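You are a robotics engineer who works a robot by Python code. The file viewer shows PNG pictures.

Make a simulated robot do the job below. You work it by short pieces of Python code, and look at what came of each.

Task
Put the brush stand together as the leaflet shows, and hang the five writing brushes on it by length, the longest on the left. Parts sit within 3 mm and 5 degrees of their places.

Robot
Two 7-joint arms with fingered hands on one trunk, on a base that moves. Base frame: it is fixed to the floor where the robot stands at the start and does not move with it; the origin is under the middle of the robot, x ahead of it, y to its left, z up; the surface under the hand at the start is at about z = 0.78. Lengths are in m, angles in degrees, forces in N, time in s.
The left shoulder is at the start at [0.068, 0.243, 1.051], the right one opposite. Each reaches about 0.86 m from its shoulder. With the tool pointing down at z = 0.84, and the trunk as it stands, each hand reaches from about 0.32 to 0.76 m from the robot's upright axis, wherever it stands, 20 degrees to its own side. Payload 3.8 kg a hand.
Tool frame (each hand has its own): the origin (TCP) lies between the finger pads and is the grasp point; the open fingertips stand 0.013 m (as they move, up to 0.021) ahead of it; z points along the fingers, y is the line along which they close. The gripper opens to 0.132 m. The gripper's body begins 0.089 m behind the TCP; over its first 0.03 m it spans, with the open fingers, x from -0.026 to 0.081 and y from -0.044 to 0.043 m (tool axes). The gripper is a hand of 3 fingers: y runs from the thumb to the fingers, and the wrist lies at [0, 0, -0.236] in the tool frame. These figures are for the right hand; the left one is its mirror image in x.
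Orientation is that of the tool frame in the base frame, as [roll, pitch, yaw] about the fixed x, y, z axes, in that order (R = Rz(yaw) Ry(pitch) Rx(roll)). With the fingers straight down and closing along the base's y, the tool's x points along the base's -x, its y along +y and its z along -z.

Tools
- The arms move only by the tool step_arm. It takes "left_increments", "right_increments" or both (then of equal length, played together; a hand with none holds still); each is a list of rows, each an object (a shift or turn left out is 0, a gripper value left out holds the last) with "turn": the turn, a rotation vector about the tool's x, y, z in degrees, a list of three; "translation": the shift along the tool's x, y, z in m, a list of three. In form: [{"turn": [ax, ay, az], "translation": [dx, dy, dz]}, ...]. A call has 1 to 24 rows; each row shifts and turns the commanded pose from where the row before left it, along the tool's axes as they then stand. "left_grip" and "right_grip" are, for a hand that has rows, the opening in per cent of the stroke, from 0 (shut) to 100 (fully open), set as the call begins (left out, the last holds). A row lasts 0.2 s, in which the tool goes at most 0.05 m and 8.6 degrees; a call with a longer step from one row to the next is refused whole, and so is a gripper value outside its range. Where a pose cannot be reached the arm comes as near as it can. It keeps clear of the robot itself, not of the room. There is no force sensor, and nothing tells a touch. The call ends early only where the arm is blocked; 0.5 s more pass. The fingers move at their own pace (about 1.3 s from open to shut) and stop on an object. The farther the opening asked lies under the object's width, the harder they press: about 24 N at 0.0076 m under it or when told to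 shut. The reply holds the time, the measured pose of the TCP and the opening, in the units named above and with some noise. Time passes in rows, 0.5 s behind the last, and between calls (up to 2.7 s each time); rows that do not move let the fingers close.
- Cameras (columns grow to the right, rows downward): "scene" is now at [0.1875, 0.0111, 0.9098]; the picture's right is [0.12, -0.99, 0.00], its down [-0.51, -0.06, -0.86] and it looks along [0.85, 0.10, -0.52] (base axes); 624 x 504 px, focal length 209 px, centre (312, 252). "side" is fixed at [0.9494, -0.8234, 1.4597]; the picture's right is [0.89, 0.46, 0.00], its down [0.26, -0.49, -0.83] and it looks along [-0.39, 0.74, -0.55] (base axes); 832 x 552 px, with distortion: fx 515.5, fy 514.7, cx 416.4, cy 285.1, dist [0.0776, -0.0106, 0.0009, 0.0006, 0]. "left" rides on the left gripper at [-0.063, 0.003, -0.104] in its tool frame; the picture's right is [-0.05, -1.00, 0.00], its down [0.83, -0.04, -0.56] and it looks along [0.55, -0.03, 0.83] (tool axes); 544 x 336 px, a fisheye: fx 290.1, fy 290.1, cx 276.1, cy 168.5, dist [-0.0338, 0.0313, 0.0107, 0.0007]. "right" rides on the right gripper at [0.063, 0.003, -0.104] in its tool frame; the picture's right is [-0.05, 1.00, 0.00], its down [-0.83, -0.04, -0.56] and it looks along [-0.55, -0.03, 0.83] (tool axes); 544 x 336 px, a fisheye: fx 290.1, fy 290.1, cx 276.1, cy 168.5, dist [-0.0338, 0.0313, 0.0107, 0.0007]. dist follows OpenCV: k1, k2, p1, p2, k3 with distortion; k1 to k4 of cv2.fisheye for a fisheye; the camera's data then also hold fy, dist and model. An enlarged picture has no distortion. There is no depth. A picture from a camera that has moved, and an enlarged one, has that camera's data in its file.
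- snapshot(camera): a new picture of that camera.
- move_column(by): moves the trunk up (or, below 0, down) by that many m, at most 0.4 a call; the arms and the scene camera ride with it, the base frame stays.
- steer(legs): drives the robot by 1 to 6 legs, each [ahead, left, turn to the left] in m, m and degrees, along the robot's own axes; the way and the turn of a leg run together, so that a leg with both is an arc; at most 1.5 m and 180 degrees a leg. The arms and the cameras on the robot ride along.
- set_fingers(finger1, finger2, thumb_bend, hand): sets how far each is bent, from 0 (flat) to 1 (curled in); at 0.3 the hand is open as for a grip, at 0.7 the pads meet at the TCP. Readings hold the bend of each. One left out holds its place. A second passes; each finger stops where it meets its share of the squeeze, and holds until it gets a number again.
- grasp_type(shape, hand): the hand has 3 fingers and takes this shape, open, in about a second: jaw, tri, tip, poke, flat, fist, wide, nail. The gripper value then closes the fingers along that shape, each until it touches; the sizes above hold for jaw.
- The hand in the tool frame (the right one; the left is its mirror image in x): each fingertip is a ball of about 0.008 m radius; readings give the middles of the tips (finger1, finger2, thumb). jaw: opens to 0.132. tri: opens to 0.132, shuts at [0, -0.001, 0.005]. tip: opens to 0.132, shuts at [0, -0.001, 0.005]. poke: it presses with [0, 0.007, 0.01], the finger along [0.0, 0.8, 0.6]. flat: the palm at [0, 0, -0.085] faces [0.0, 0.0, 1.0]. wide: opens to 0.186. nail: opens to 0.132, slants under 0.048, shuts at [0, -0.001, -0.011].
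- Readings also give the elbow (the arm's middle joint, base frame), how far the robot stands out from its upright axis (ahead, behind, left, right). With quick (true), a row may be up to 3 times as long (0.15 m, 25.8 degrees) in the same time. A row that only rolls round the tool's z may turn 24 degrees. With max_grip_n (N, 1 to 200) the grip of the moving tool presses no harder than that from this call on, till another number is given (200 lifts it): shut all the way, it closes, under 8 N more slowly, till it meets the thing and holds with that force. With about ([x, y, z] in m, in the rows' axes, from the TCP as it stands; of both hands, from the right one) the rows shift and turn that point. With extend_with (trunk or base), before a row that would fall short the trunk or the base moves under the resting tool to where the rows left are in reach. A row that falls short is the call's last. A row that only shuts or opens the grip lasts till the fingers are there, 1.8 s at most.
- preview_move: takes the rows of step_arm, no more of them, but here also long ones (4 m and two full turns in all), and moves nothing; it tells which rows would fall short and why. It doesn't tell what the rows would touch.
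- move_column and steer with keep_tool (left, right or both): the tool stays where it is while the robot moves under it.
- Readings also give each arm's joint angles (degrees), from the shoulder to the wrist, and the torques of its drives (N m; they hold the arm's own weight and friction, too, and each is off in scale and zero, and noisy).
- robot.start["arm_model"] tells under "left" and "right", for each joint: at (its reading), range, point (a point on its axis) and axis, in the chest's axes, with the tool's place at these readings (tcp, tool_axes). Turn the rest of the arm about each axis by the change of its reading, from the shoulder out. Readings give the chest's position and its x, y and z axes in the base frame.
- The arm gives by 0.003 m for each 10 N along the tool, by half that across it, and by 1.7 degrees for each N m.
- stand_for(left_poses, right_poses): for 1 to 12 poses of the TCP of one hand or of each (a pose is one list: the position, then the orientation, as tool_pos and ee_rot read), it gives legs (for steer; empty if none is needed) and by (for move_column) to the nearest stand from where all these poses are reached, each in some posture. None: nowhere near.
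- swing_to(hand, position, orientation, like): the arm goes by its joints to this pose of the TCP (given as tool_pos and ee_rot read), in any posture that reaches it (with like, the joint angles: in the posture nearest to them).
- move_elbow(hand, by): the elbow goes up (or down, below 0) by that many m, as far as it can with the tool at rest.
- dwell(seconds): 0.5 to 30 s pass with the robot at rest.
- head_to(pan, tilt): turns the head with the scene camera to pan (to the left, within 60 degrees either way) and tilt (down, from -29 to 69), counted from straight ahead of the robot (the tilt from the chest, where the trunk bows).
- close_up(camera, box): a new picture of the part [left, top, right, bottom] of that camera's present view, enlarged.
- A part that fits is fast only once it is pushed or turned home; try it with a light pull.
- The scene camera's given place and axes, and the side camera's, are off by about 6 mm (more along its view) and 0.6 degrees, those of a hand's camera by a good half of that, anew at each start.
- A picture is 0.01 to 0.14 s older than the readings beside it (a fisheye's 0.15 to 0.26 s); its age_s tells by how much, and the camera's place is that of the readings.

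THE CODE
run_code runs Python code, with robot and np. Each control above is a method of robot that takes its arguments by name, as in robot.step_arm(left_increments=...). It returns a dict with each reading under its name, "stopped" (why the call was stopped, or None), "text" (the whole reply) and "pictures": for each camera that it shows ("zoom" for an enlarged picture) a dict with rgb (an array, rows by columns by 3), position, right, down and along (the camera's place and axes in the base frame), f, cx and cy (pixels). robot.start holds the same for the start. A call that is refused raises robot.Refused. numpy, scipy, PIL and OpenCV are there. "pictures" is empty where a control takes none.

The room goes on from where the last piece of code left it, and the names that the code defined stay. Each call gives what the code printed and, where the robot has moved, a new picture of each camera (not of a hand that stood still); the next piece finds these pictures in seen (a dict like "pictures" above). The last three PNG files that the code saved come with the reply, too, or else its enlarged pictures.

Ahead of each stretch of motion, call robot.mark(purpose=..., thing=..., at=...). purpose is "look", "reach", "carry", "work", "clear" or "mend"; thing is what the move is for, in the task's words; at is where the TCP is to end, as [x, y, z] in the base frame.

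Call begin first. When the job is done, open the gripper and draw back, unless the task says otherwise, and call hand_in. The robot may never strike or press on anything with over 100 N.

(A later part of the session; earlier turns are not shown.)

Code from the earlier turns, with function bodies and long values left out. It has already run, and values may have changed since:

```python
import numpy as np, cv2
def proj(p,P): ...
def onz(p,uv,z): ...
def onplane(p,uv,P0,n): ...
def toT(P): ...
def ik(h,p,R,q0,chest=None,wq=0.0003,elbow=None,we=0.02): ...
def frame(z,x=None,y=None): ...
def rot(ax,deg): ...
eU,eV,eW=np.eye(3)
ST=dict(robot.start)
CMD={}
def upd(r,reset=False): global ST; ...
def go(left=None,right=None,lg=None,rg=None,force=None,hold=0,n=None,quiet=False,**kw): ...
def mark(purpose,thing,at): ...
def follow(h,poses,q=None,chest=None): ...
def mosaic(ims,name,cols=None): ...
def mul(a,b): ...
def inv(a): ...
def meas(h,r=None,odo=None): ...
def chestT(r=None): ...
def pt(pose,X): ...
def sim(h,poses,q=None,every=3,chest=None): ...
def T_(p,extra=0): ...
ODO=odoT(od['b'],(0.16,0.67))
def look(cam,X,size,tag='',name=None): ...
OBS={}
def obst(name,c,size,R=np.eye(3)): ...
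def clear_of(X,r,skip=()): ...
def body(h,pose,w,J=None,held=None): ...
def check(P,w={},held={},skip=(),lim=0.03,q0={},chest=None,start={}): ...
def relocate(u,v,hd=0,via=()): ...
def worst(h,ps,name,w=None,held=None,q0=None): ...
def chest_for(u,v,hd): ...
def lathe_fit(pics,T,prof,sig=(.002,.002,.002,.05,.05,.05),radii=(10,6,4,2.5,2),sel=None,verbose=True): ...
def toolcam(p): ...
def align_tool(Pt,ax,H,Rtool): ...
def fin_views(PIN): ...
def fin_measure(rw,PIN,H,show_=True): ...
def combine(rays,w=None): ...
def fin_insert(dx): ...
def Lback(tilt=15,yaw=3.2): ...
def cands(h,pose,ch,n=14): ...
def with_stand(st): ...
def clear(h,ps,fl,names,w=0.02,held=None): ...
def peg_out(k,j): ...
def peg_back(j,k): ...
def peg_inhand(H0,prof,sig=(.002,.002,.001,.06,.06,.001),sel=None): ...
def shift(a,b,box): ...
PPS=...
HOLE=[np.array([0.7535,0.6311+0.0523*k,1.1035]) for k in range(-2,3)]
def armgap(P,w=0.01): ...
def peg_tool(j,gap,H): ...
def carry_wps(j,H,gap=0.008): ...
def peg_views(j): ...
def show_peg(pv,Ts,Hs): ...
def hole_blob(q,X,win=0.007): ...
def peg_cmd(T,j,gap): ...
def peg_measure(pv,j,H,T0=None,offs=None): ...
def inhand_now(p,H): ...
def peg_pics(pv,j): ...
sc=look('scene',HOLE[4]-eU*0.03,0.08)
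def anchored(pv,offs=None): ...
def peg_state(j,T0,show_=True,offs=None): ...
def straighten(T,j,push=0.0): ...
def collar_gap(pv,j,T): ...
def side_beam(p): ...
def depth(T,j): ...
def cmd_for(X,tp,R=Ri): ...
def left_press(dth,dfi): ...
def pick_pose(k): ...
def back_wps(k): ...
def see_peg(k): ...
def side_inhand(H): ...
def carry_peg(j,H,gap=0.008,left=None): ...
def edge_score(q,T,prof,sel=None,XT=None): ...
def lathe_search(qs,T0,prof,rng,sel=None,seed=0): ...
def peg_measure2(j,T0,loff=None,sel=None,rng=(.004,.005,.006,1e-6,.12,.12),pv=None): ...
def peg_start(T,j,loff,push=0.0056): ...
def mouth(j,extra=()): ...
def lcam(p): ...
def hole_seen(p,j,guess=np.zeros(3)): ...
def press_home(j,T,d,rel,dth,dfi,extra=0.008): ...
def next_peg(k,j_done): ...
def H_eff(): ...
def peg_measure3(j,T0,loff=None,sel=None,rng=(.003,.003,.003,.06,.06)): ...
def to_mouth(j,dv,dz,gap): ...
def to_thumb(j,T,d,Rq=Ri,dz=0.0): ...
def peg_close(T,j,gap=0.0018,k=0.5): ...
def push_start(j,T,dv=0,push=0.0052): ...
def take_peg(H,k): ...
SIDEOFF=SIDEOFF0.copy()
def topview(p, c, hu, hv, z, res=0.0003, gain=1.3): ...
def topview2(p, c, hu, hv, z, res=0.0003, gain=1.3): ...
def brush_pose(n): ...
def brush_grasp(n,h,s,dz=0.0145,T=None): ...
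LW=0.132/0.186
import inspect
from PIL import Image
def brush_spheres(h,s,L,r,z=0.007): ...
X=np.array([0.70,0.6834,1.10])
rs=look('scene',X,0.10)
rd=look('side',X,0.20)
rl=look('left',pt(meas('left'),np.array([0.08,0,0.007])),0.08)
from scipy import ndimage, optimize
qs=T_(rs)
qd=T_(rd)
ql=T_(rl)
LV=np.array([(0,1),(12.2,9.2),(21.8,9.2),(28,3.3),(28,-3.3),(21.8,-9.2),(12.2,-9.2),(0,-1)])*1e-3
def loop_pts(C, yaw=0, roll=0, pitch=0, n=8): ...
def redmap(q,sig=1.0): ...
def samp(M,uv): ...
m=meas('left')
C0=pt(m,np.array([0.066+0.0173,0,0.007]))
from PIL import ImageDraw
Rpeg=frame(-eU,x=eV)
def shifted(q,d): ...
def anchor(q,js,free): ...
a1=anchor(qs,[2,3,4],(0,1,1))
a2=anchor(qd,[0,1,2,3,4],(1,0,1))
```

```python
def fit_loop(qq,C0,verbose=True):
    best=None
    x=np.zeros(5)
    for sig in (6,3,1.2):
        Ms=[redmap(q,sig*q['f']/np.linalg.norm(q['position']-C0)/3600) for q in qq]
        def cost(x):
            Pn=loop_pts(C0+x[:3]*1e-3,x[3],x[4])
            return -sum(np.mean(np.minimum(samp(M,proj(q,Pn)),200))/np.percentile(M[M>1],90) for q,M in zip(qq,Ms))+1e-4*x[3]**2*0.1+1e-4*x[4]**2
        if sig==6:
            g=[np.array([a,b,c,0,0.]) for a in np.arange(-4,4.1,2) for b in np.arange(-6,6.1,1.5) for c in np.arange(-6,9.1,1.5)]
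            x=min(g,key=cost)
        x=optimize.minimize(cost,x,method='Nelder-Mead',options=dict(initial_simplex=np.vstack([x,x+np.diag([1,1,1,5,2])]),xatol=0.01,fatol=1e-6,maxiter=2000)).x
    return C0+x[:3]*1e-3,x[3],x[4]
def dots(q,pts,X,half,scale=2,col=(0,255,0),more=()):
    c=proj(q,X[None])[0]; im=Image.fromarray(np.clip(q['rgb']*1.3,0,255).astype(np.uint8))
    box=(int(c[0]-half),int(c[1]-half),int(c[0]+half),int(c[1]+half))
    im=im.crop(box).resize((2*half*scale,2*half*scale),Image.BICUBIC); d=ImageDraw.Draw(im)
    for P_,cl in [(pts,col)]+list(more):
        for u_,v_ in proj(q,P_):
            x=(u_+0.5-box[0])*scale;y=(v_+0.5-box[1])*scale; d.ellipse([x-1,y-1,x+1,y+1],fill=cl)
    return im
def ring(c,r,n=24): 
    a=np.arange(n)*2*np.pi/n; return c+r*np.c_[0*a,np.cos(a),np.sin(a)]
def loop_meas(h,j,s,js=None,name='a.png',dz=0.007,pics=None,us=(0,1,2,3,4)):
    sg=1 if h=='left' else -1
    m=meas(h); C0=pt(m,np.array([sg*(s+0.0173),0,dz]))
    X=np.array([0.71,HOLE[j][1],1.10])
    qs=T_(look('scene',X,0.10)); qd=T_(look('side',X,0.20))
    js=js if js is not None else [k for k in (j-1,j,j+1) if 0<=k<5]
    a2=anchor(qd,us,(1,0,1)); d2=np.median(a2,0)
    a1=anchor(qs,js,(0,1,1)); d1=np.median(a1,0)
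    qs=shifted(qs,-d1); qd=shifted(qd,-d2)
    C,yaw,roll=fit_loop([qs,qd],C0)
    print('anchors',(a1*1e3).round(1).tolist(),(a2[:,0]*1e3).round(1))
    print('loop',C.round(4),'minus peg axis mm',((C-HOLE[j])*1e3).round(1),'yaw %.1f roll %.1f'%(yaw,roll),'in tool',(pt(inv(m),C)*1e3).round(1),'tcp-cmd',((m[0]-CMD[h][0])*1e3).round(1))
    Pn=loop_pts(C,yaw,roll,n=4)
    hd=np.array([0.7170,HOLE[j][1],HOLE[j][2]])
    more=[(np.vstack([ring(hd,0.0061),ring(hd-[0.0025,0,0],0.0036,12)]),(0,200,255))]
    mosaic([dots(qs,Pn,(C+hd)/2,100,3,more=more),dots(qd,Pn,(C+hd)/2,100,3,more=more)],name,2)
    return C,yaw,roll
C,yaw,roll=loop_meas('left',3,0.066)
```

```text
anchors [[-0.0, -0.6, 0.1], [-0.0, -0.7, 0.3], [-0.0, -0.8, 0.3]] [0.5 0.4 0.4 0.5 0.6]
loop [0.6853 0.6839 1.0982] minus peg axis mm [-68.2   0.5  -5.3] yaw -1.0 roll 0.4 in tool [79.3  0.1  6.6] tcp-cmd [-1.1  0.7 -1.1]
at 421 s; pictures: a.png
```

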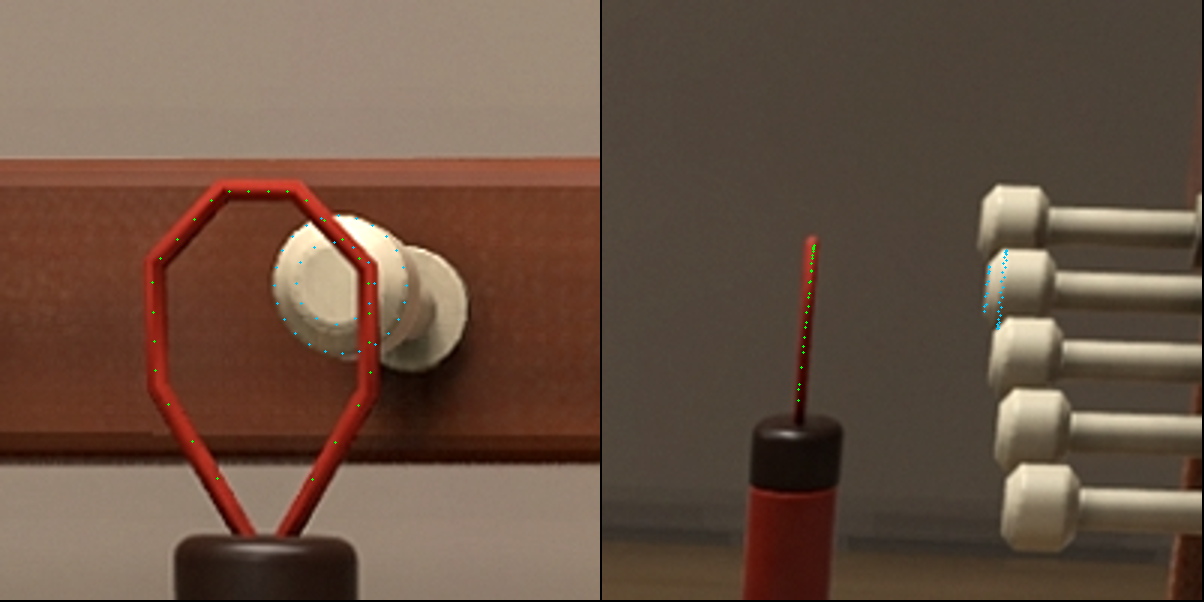

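```python
p1,R1=CMD['left']
d=np.array([0.7100,HOLE[3][1],HOLE[3][2]])-C
t=p1+d
mark('carry','red brush',t)
r=go(left=[(p1+d*np.array([0.55,1,1]),R1,0.16),(t,R1,0.1)])
C,yaw,roll=loop_meas('left',3,0.062)
```

```text
left p [0.7038 0.6828 1.024 ] err mm [-0.9 -0.1 -1.3] deg [ 0.06 -0.29  0.03] w 0.0106 q [ 60  47 -70 124 -29 -97   1] elb [0.48 0.98 1.04]
anchors [[-0.0, -0.7, 0.1], [-0.0, -0.8, 0.4], [-0.0, -0.8, 0.3]] [0.5 0.4 0.4 0.6 0.6]
loop [0.7106 0.6831 1.1046] minus peg axis mm [-42.9  -0.3   1.1] yaw -1.7 roll 0.4 in tool [80.6 -0.4  7.2] tcp-cmd [-0.9 -0.1 -1.3]
at 423 s; pictures: scene, left, side, a.png
```

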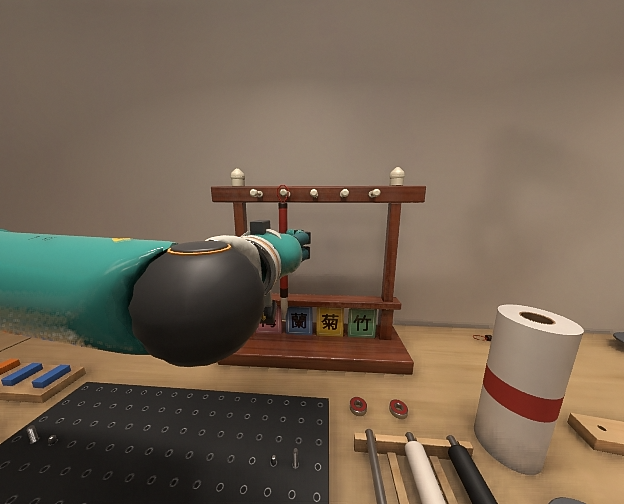

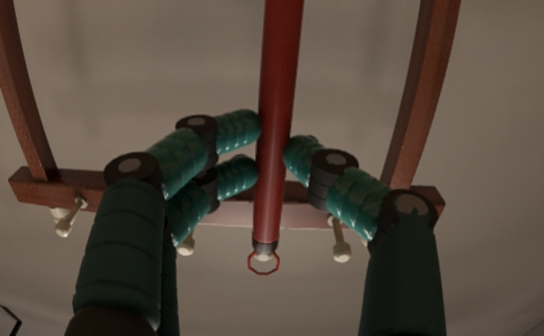

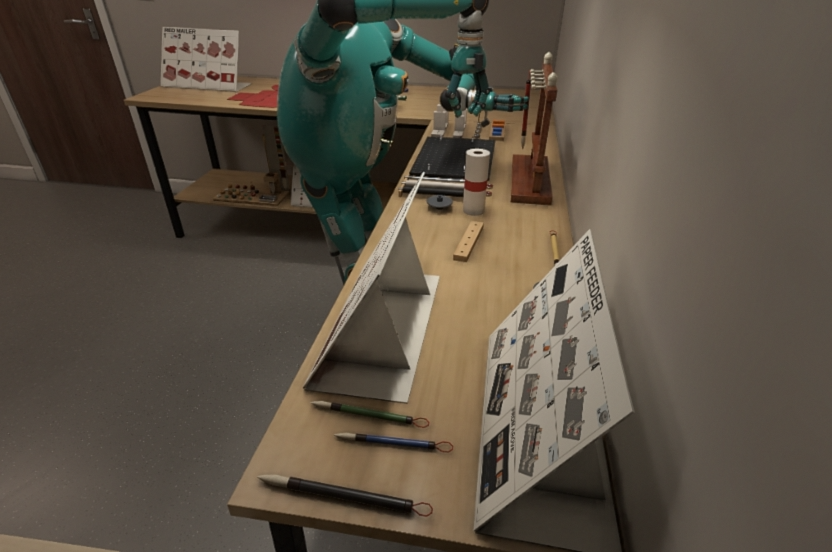

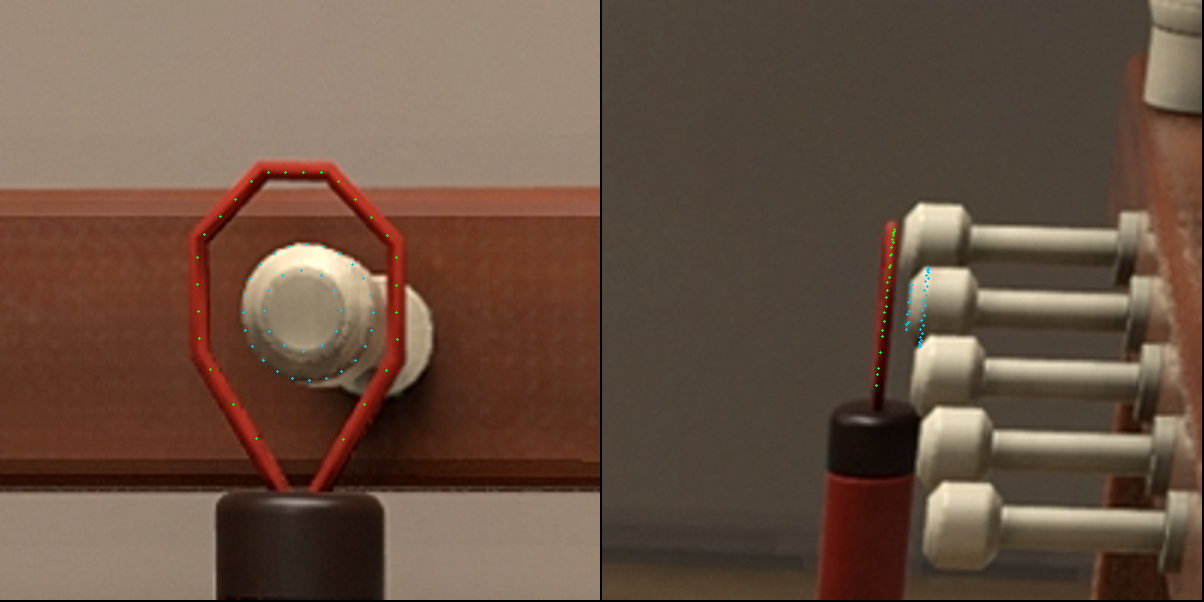

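```python
p1,R1=CMD['left']
t=p1+np.array([0.0256,0.0002,-0.0068])
mark('carry','red brush',t)
r=go(left=[(p1+[0.0215,0.0002,-0.0005],R1,0.09),(p1+[0.0256,0.0002,-0.003],R1,0.06),(t,R1,0.05)],blend=0.002)
C,yaw,roll=loop_meas('left',3,0.063)
```

```text
left p [0.7288 0.6806 1.0181] err mm [-1.5 -2.5 -0.4] deg [ 0.04 -0.2   0.33] w 0.0105 q [ 60  46 -70 119 -28 -93   2] elb [0.48 0.98 1.05]
anchors [[-0.0, -0.7, 0.1], [-0.0, -0.7, 0.2], [-0.0, -0.8, 0.3]] [0.5 0.4 0.4 0.5 0.6]
loop [0.7376 0.6819 1.0975] minus peg axis mm [-15.9  -1.5  -6. ] yaw -2.8 roll 1.1 in tool [79.3 -1.3  9. ] tcp-cmd [-1.5 -2.5 -0.4]
at 425 s; pictures: scene, left, side, a.png
```

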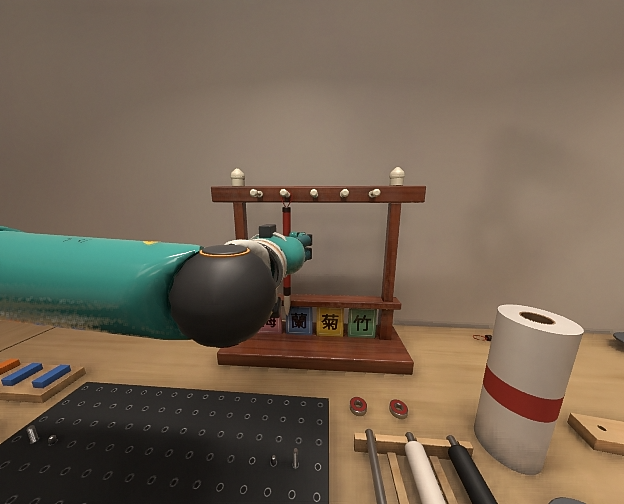

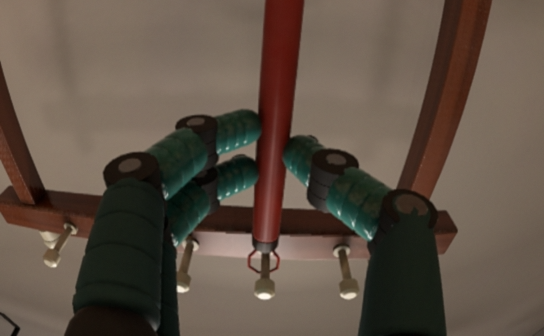

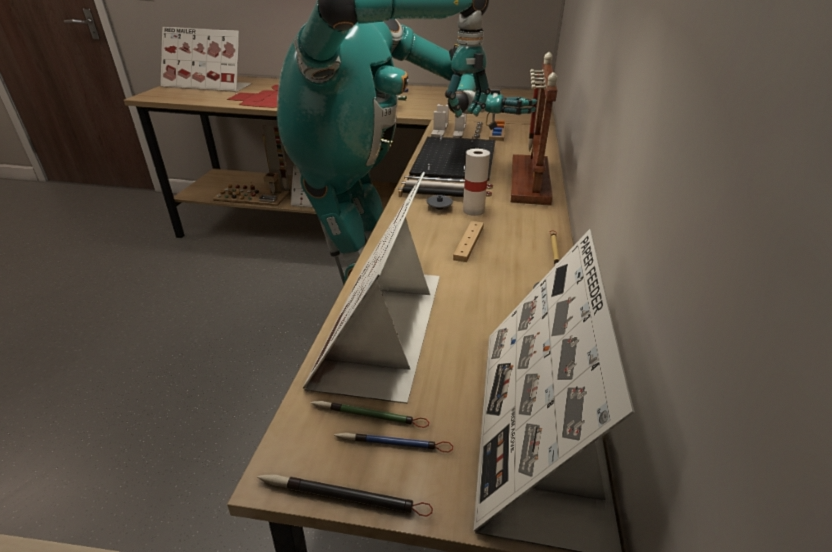

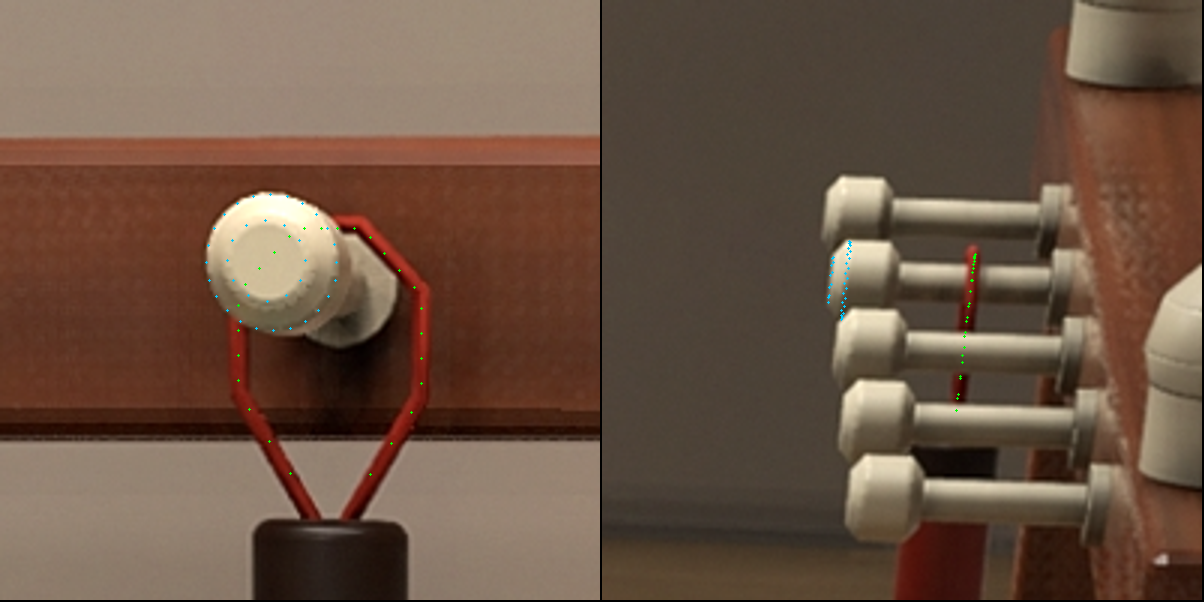

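```python
p1,R1=CMD['left']
mark('clear','red brush',p1+[0,0,-0.001])
r=go(left=[(p1+[0,0.0005,-0.001],R1,0.05)],lg=0.032*LW,hold=2)
X=np.array([0.735,0.6834,1.00])
a=look('scene',X,0.32); b=look('side',X,0.36)
mosaic([Image.fromarray(q['rgb']) for q in (a,b)],'a.png',2)
```

```text
left p [0.7308 0.6822 1.0161] err mm [ 0.5 -1.4 -1.4] deg [ 0.07 -0.19  0.03] w 0.0306 q [ 60  47 -70 118 -28 -92   3] elb [0.47 0.98 1.05]
at 426 s; pictures: scene, left, side, a.png
```

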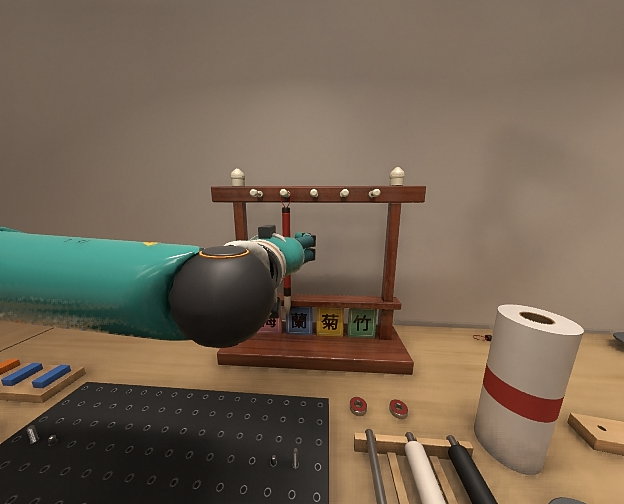

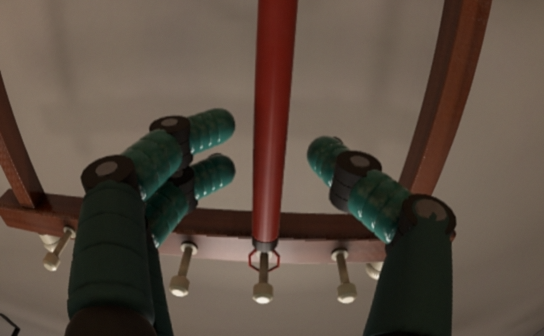

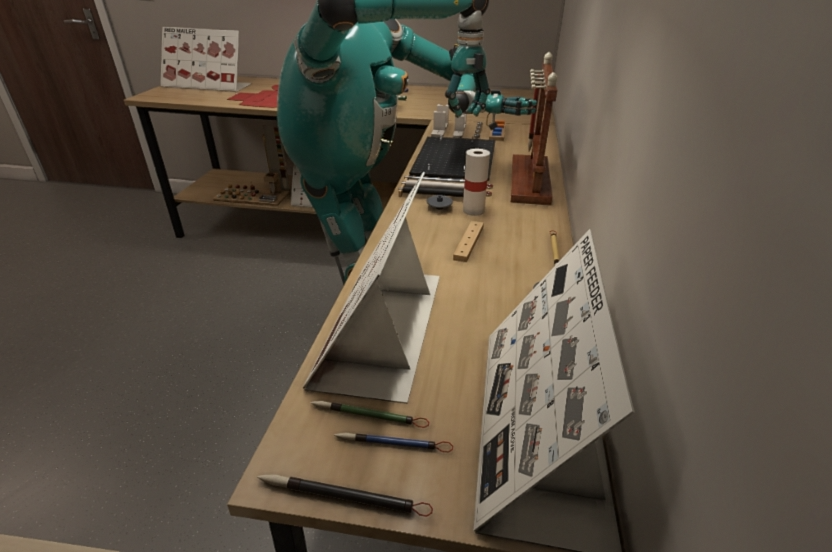

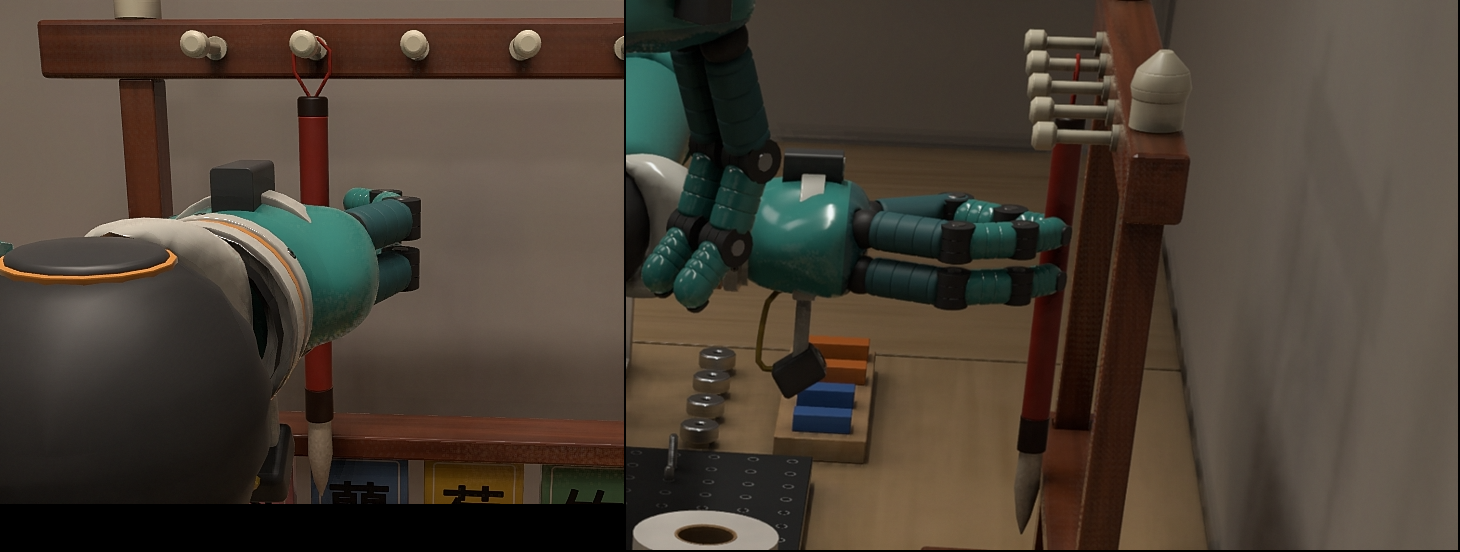

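```python
st=robot.start['pictures']
print(st.keys())
im=Image.fromarray(st['scene']['rgb']).resize((1248,1008),Image.BICUBIC); im.save('a.png')
print(ST['stands out'],ST['robot x, y, heading'],ST['chest position'],ST['chest axes'],ST['trunk travel left (down, up)'])
print(OBS['head'],OBS['belly'],OBS['leaf1'],OBS['leaf2'])
```

```text
dict_keys(['scene', 'right', 'left', 'side'])
[0.591, 0.28, 0.471, 0.532] [-0.0613, 0.6369, 7.9] [-0.07, 0.6346, 1.1759] [[0.9763, 0.1342, -0.1698], [-0.1361, 0.9907, 0.0], [0.1683, 0.0231, 0.9855]] [-0.472, 0.01]
(array([0.2913, 0.6002, 1.07  ]), array([0.065, 0.055, 0.055]), array([[ 0.9845,  0.1754,  0.    ],
       [-0.1754,  0.9845,  0.    ],
       [ 0.    ,  0.    ,  1.    ]])) (array([0.1436, 0.6265, 0.96  ]), array([0.15, 0.13, 0.15]), array([[ 0.9845,  0.1754,  0.    ],
       [-0.1754,  0.9845,  0.    ],
       [ 0.    ,  0.    ,  1.    ]])) (array([ 0.412, -0.23 ,  0.914]), array([0.003 , 0.21  , 0.1515]), array([[ 0.8678,  0.    ,  0.497 ],
       [ 0.    ,  1.    ,  0.    ],
       [-0.497 ,  0.    ,  0.8678]])) (array([ 0.735, -0.445,  0.914]), array([0.003 , 0.21  , 0.1515]), array([[ 0.8678,  0.    ,  0.497 ],
       [ 0.    ,  1.    ,  0.    ],
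       [-0.497 ,  0.    ,  0.8678]]))
at 426 s; pictures: a.png
```

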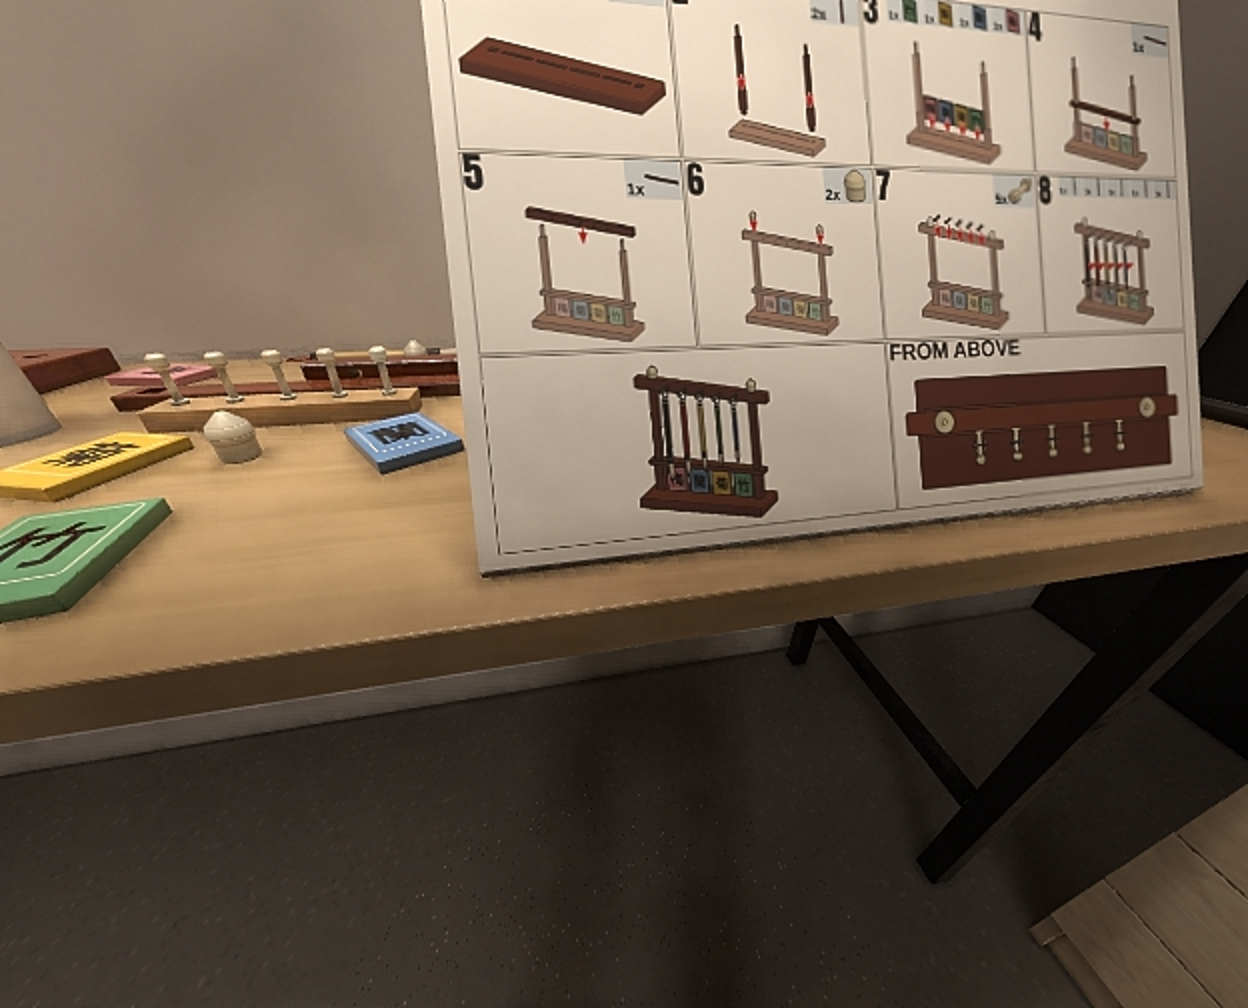

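```python
mark('look','way to the black brush',CMD['left'][0])
r=upd(robot.head_to(pan=-60,tilt=22))
raw=r['pictures']['scene']; raw=dict(raw)
sc=look('scene',np.array([0.1,-0.7,0.4]),1.6)
Image.fromarray(np.clip(sc['rgb']*1.5,0,255).astype(np.uint8)).resize((1248,1008),Image.BICUBIC).save('a.png')
```

```text
Traceback (most recent call last):
  File "code247", line 4, in <module>
    raw=r['pictures']['scene']; raw=dict(raw)
        ~~~~~~~~~~~~~^^^^^^^^^
KeyError: 'scene'
at 428 s; pictures: scene, side
```

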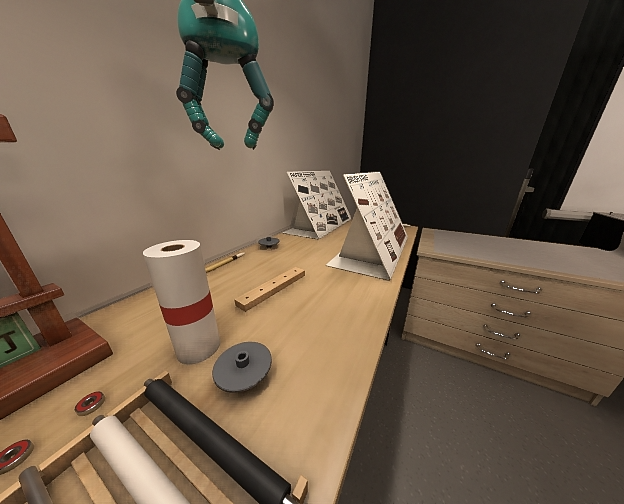

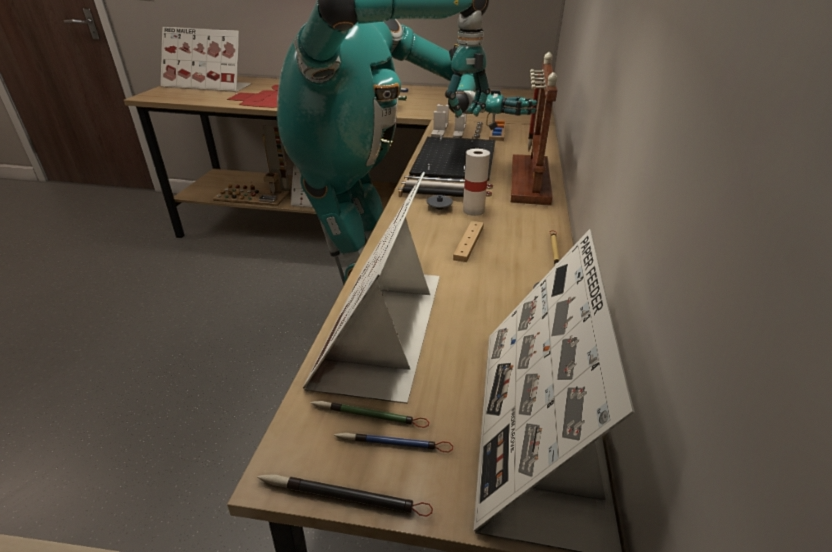

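```python
sc=look('scene',np.array([0.0,-0.72,0.4]),1.3); qc=T_(sc)
Image.fromarray(np.clip(sc['rgb']*1.5,0,255).astype(np.uint8)).resize((1248,1008),Image.BICUBIC).save('a.png')
print(qc['position'],qc['rgb'].shape)
```

```text
[0.2915 0.5158 1.0599] (504, 624, 3)
at 428 s; pictures: a.png
```

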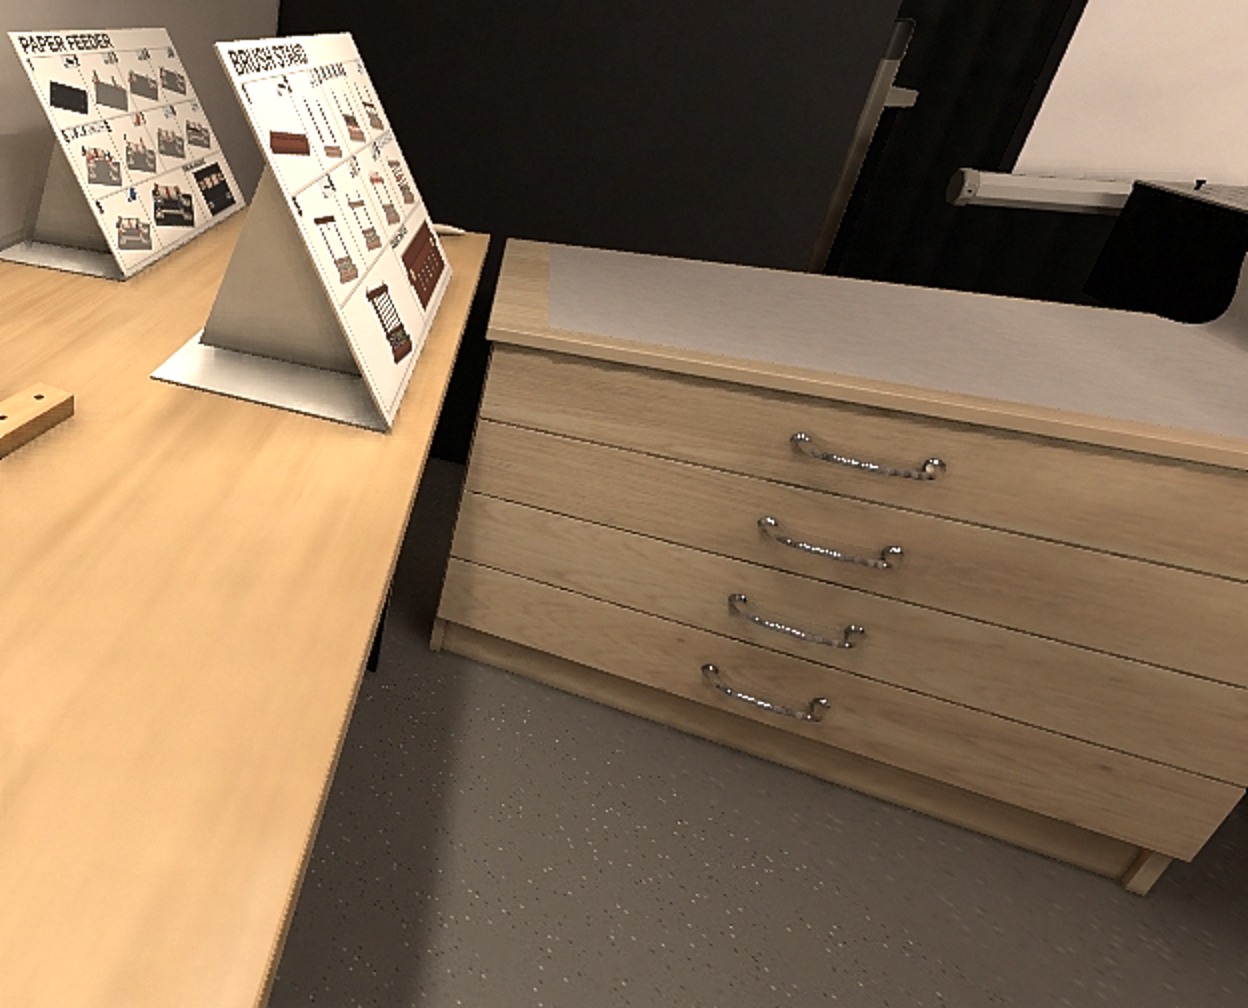

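```python
def px(a): return np.array(a,float)/2-0.25
for n,a in [('L foot',(430,650)),('L foot in',(441,652)),('R foot in',(1126,888)),('R foot',(1143,895)),('tableleg',(372,671))]:
    print(n,onz(qc,px(a),0.0).round(3))
A=onz(qc,px((430,650)),0.0); 
for n,a in [('top L',(486,330)),('top edge',(1240,452)),('top back L',(508,239)),('h1',(800,440)),('h1r',(934,466)),('h4',(710,672)),('h4r',(820,705)),('drawer bottom R',(1190,861))]:
    print(n,onplane(qc,px(a),A+[0,0.02,0],eV).round(3))
s0=dict(robot.start['pictures']['scene'])
print({k:v for k,v in s0.items() if k!='rgb'})
TH_=np.radians(18)
Rt=rot(eW,-18)
for a in [(1030,930),(932,883),(795,663),(1150,690)]:
    Pw=onz(s0,px(a),0.0); print(a,(Rt@Pw).round(3))
print(robot.start['stands out'])
```

```text
L foot [ 0.271 -0.715  0.   ]
L foot in [ 0.253 -0.72   0.   ]
R foot in [-0.589 -0.71   0.   ]
R foot [-0.603 -0.708  0.   ]
tableleg [ 0.354 -0.615  0.   ]
top L [ 0.286 -0.695  0.63 ]
top edge [-0.451 -0.695  0.631]
top back L [ 0.281 -0.695  0.77 ]
h1 [-0.103 -0.695  0.549]
h1r [-0.233 -0.695  0.548]
h4 [-0.103 -0.695  0.149]
h4r [-0.232 -0.695  0.15 ]
drawer bottom R [-0.607 -0.695  0.086]
{'position': array([0.1875, 0.0111, 0.9098]), 'right': array([ 0.1159, -0.9933,  0.    ]), 'down': array([-0.5143, -0.06  , -0.8555]), 'along': array([ 0.8497,  0.0992, -0.5178]), 'f': 209.1, 'cx': 312.0, 'cy': 252.0, 'age_s': 0.044}
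(1030, 930) [ 0.268 -0.713  0.   ]
(932, 883) [ 0.347 -0.609 -0.   ]
(795, 663) [ 0.793 -0.619  0.   ]
(1150, 690) [ 0.553 -1.421  0.   ]
[0.455, 0.28, 0.616, 0.31]
at 428 s; pictures: none, as the robot has not moved
```

```python
sd=look('side',np.array([0.0,0.6,0.25]),1.0); qq=T_(sd)
print(proj(qq,np.array([[-0.14,0.625,0.0],[-0.14,0.625,0.2],[0.136,0.625,0]])))
s0d=robot.start['pictures']['side']['rgb']
mosaic([Image.fromarray(np.clip(sd['rgb']*1.8,0,255).astype(np.uint8)),Image.fromarray(np.clip(s0d*1.8,0,255).astype(np.uint8))],'a.png',2)
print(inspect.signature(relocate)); 
import dis
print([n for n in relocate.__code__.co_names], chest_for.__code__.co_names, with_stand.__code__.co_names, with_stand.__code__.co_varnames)
```

```text
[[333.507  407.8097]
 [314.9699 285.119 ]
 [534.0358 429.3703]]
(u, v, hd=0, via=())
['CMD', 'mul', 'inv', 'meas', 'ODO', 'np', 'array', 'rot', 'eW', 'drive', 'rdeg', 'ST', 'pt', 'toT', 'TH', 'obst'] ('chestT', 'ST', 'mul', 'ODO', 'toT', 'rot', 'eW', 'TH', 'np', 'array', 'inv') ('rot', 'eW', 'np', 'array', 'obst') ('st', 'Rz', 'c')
at 428 s; pictures: a.png
```

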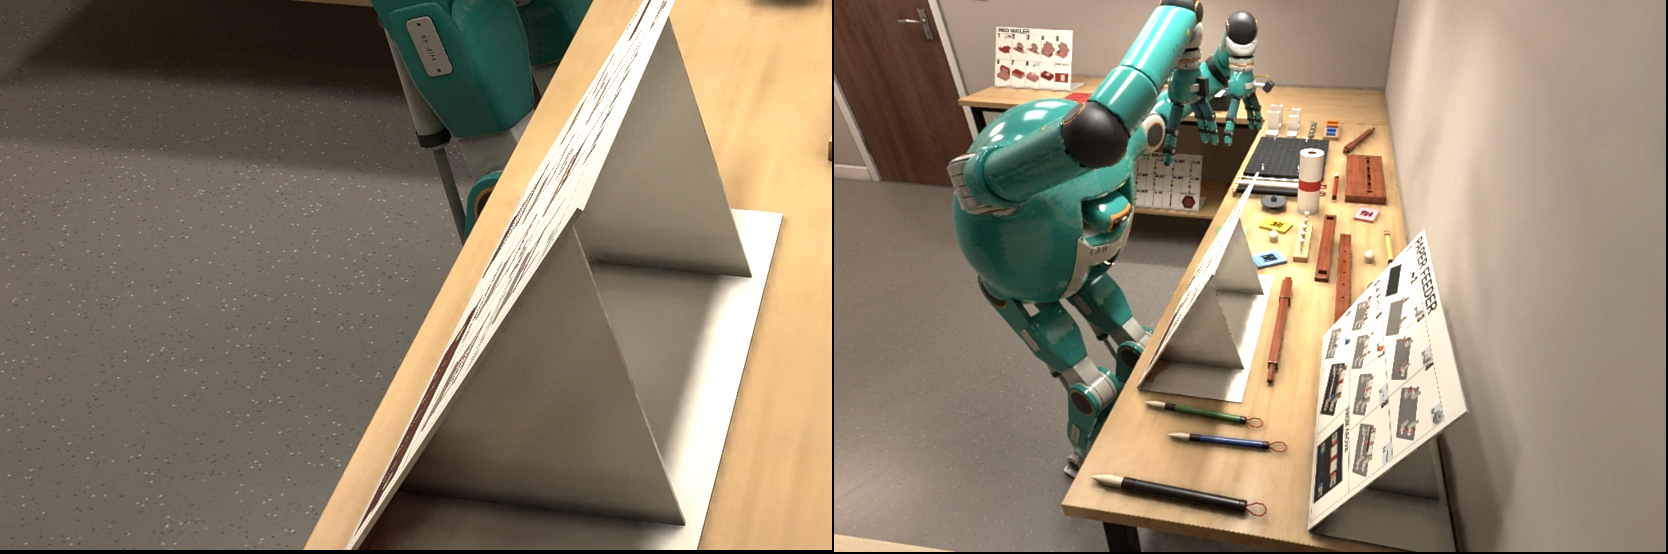

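```python
obst('cab',np.array([-0.16,-0.95,0.315]),np.array([0.9,0.52,0.63]))
print(OBS['cab'],OBS['table'])
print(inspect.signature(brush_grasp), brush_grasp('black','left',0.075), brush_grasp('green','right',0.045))
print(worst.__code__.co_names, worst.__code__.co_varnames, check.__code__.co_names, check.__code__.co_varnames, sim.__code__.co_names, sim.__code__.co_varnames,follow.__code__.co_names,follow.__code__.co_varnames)
print(ST['right_joint angles'],ST['right_elbow'],CMD['right'])
```

```text
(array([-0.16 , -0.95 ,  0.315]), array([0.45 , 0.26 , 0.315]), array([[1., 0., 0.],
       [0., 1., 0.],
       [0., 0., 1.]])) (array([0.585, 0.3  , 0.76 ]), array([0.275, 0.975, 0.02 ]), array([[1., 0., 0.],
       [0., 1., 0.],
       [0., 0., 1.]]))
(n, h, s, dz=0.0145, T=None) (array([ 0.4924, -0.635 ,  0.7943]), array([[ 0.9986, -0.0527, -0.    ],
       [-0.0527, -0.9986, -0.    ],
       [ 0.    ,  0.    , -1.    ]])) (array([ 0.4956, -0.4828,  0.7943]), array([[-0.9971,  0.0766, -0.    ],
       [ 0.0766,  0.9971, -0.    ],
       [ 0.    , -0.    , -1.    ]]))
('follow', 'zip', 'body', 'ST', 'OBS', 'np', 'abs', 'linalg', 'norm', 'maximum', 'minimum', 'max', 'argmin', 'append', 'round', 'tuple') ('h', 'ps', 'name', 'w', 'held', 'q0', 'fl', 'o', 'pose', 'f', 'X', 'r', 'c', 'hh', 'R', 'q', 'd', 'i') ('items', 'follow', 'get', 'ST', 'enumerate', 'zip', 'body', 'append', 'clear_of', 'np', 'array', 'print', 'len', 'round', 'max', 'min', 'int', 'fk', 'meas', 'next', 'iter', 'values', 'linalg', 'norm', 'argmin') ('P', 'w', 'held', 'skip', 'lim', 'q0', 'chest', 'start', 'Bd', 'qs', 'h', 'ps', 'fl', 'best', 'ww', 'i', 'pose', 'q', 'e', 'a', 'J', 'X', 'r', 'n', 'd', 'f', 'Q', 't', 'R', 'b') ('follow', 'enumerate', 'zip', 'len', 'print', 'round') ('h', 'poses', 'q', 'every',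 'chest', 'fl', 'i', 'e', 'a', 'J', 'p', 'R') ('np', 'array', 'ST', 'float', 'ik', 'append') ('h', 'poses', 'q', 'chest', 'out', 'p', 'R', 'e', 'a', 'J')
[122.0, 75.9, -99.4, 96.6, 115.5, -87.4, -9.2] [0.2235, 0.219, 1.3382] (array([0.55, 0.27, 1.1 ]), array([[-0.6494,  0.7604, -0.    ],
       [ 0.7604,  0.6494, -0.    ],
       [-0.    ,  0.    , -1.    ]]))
at 428 s; pictures: none, as the robot has not moved
```

```python
def cur_stand():
    x,y,hd=ST['robot x, y, heading']
    P_=mul(ODO,toT((np.array([x,y,0.]),rot(eW,hd)))) if False else None
    return P_
print(chest_for(0.136,0.625,-10), chestT() if callable(chestT) else chestT)
def clear_table(h,pose,q0,chest,names=('leaf1','leaf2','head','belly','cab'),w=0.018):
    q,e,a,J=follow(h,[pose],q0,chest)[0]
    return q,e,a,J
q,e,a,J=clear_table('right',brush_grasp('green','right',0.045),np.array(ST['right_joint angles']),chest_for(0.11,-0.33,-30))
print(q,e,a,J)
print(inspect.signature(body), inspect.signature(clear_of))
```

```text
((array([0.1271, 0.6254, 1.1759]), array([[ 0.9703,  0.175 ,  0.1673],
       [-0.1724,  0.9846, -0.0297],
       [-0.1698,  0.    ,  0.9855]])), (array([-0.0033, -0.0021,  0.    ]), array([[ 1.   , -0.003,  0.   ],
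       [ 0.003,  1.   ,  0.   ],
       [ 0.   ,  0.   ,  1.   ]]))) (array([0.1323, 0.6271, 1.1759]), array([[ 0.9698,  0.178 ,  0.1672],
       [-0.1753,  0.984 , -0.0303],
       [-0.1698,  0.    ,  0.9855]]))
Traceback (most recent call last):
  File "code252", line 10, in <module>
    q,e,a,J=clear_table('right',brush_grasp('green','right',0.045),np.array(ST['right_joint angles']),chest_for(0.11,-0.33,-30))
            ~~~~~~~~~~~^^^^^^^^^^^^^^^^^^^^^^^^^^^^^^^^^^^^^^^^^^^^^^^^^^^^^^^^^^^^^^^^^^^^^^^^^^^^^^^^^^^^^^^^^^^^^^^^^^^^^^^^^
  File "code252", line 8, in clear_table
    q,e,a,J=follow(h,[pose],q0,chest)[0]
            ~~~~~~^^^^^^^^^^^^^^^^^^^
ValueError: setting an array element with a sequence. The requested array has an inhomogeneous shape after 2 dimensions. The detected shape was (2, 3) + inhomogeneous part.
at 428 s; pictures: none, as the robot has not moved
```

```python
import dis,io,contextlib
def d_(f):
    out=[]
    for i in dis.get_instructions(f):
        if i.opname.startswith(('LOAD','STORE','CALL','RETURN','UNPACK','BUILD','BINARY','COMPARE','POP_JUMP')) :
            out.append((i.opname[:1]+':' if i.opname.startswith('STORE') else '')+(str(i.argrepr) if i.argrepr else i.opname[:6]))
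    return ' '.join(out)
print(d_(chest_for)); print(); print(d_(ik)[:1500]); print(); print(d_(with_stand)); print(); print(d_(relocate)); print(); print(d_(check)[:1800]); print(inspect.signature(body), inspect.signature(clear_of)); print(d_(body))
```

```text
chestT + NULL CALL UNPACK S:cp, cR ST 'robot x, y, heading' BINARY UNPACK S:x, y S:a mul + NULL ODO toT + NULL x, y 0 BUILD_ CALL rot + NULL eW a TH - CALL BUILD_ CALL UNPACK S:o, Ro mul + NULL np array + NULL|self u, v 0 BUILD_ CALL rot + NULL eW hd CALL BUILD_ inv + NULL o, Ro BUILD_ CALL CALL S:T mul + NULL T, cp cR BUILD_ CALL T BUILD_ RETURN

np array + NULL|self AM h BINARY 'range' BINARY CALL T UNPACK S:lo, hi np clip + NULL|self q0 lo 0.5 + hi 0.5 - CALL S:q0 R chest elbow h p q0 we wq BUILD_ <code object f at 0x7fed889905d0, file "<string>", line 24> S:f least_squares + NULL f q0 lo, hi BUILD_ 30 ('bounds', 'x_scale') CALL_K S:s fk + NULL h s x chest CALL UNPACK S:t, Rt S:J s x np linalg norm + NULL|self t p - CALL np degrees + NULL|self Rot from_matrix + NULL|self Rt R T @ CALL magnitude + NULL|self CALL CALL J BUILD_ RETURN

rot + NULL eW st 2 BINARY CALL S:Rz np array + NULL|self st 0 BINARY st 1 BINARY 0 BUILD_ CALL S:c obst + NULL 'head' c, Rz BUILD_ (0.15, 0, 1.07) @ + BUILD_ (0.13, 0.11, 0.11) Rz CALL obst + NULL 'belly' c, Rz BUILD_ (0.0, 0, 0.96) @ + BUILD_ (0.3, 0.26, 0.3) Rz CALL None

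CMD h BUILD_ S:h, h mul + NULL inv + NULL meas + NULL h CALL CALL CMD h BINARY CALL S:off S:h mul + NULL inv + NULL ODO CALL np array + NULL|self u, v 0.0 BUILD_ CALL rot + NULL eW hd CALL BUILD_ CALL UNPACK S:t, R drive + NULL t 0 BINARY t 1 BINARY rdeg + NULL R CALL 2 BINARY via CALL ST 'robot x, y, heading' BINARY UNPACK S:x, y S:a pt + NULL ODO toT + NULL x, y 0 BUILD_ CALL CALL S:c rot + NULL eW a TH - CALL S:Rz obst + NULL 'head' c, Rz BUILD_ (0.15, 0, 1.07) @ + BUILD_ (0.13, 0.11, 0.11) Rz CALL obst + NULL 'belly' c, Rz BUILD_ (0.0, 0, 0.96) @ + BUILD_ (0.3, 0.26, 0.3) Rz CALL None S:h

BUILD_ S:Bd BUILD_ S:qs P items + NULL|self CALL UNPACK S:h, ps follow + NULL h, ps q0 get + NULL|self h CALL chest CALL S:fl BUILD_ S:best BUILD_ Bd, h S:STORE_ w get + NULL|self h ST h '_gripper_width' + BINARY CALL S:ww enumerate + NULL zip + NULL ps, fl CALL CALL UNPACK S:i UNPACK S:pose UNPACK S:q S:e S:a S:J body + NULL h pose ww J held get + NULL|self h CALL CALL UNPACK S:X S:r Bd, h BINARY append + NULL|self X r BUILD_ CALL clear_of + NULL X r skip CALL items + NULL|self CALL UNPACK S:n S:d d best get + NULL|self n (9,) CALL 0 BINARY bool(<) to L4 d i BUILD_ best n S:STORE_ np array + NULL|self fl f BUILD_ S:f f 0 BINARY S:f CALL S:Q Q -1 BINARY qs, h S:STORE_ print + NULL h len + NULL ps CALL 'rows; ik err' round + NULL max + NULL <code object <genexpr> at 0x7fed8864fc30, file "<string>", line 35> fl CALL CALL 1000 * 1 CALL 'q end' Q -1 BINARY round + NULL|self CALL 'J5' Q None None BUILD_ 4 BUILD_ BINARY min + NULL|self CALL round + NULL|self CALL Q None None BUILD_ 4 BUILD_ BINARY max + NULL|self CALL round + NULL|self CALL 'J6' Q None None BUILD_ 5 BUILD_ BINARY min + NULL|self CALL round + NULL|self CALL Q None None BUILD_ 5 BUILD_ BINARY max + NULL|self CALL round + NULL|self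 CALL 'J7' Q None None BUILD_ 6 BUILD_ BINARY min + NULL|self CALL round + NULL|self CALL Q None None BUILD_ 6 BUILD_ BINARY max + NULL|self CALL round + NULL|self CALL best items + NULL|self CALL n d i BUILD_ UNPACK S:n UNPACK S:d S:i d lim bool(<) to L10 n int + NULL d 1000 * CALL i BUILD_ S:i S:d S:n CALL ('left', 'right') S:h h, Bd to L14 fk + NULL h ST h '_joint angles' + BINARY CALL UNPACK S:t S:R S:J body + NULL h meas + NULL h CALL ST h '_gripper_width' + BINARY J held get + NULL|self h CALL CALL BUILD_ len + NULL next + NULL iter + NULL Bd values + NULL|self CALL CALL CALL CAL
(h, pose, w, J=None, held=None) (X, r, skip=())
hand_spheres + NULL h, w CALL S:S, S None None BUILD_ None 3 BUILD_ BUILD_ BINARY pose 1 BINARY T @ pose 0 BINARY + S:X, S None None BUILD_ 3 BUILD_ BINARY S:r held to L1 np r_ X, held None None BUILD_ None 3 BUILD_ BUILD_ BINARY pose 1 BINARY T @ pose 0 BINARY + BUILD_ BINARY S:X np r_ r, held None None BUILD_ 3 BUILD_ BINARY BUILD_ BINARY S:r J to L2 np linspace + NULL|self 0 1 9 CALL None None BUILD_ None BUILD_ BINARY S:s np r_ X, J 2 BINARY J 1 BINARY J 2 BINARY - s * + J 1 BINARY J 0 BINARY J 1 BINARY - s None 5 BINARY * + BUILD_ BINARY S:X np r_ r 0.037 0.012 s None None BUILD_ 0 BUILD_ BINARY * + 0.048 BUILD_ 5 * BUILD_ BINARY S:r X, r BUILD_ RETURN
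at 428 s; pictures: none, as the robot has not moved
```

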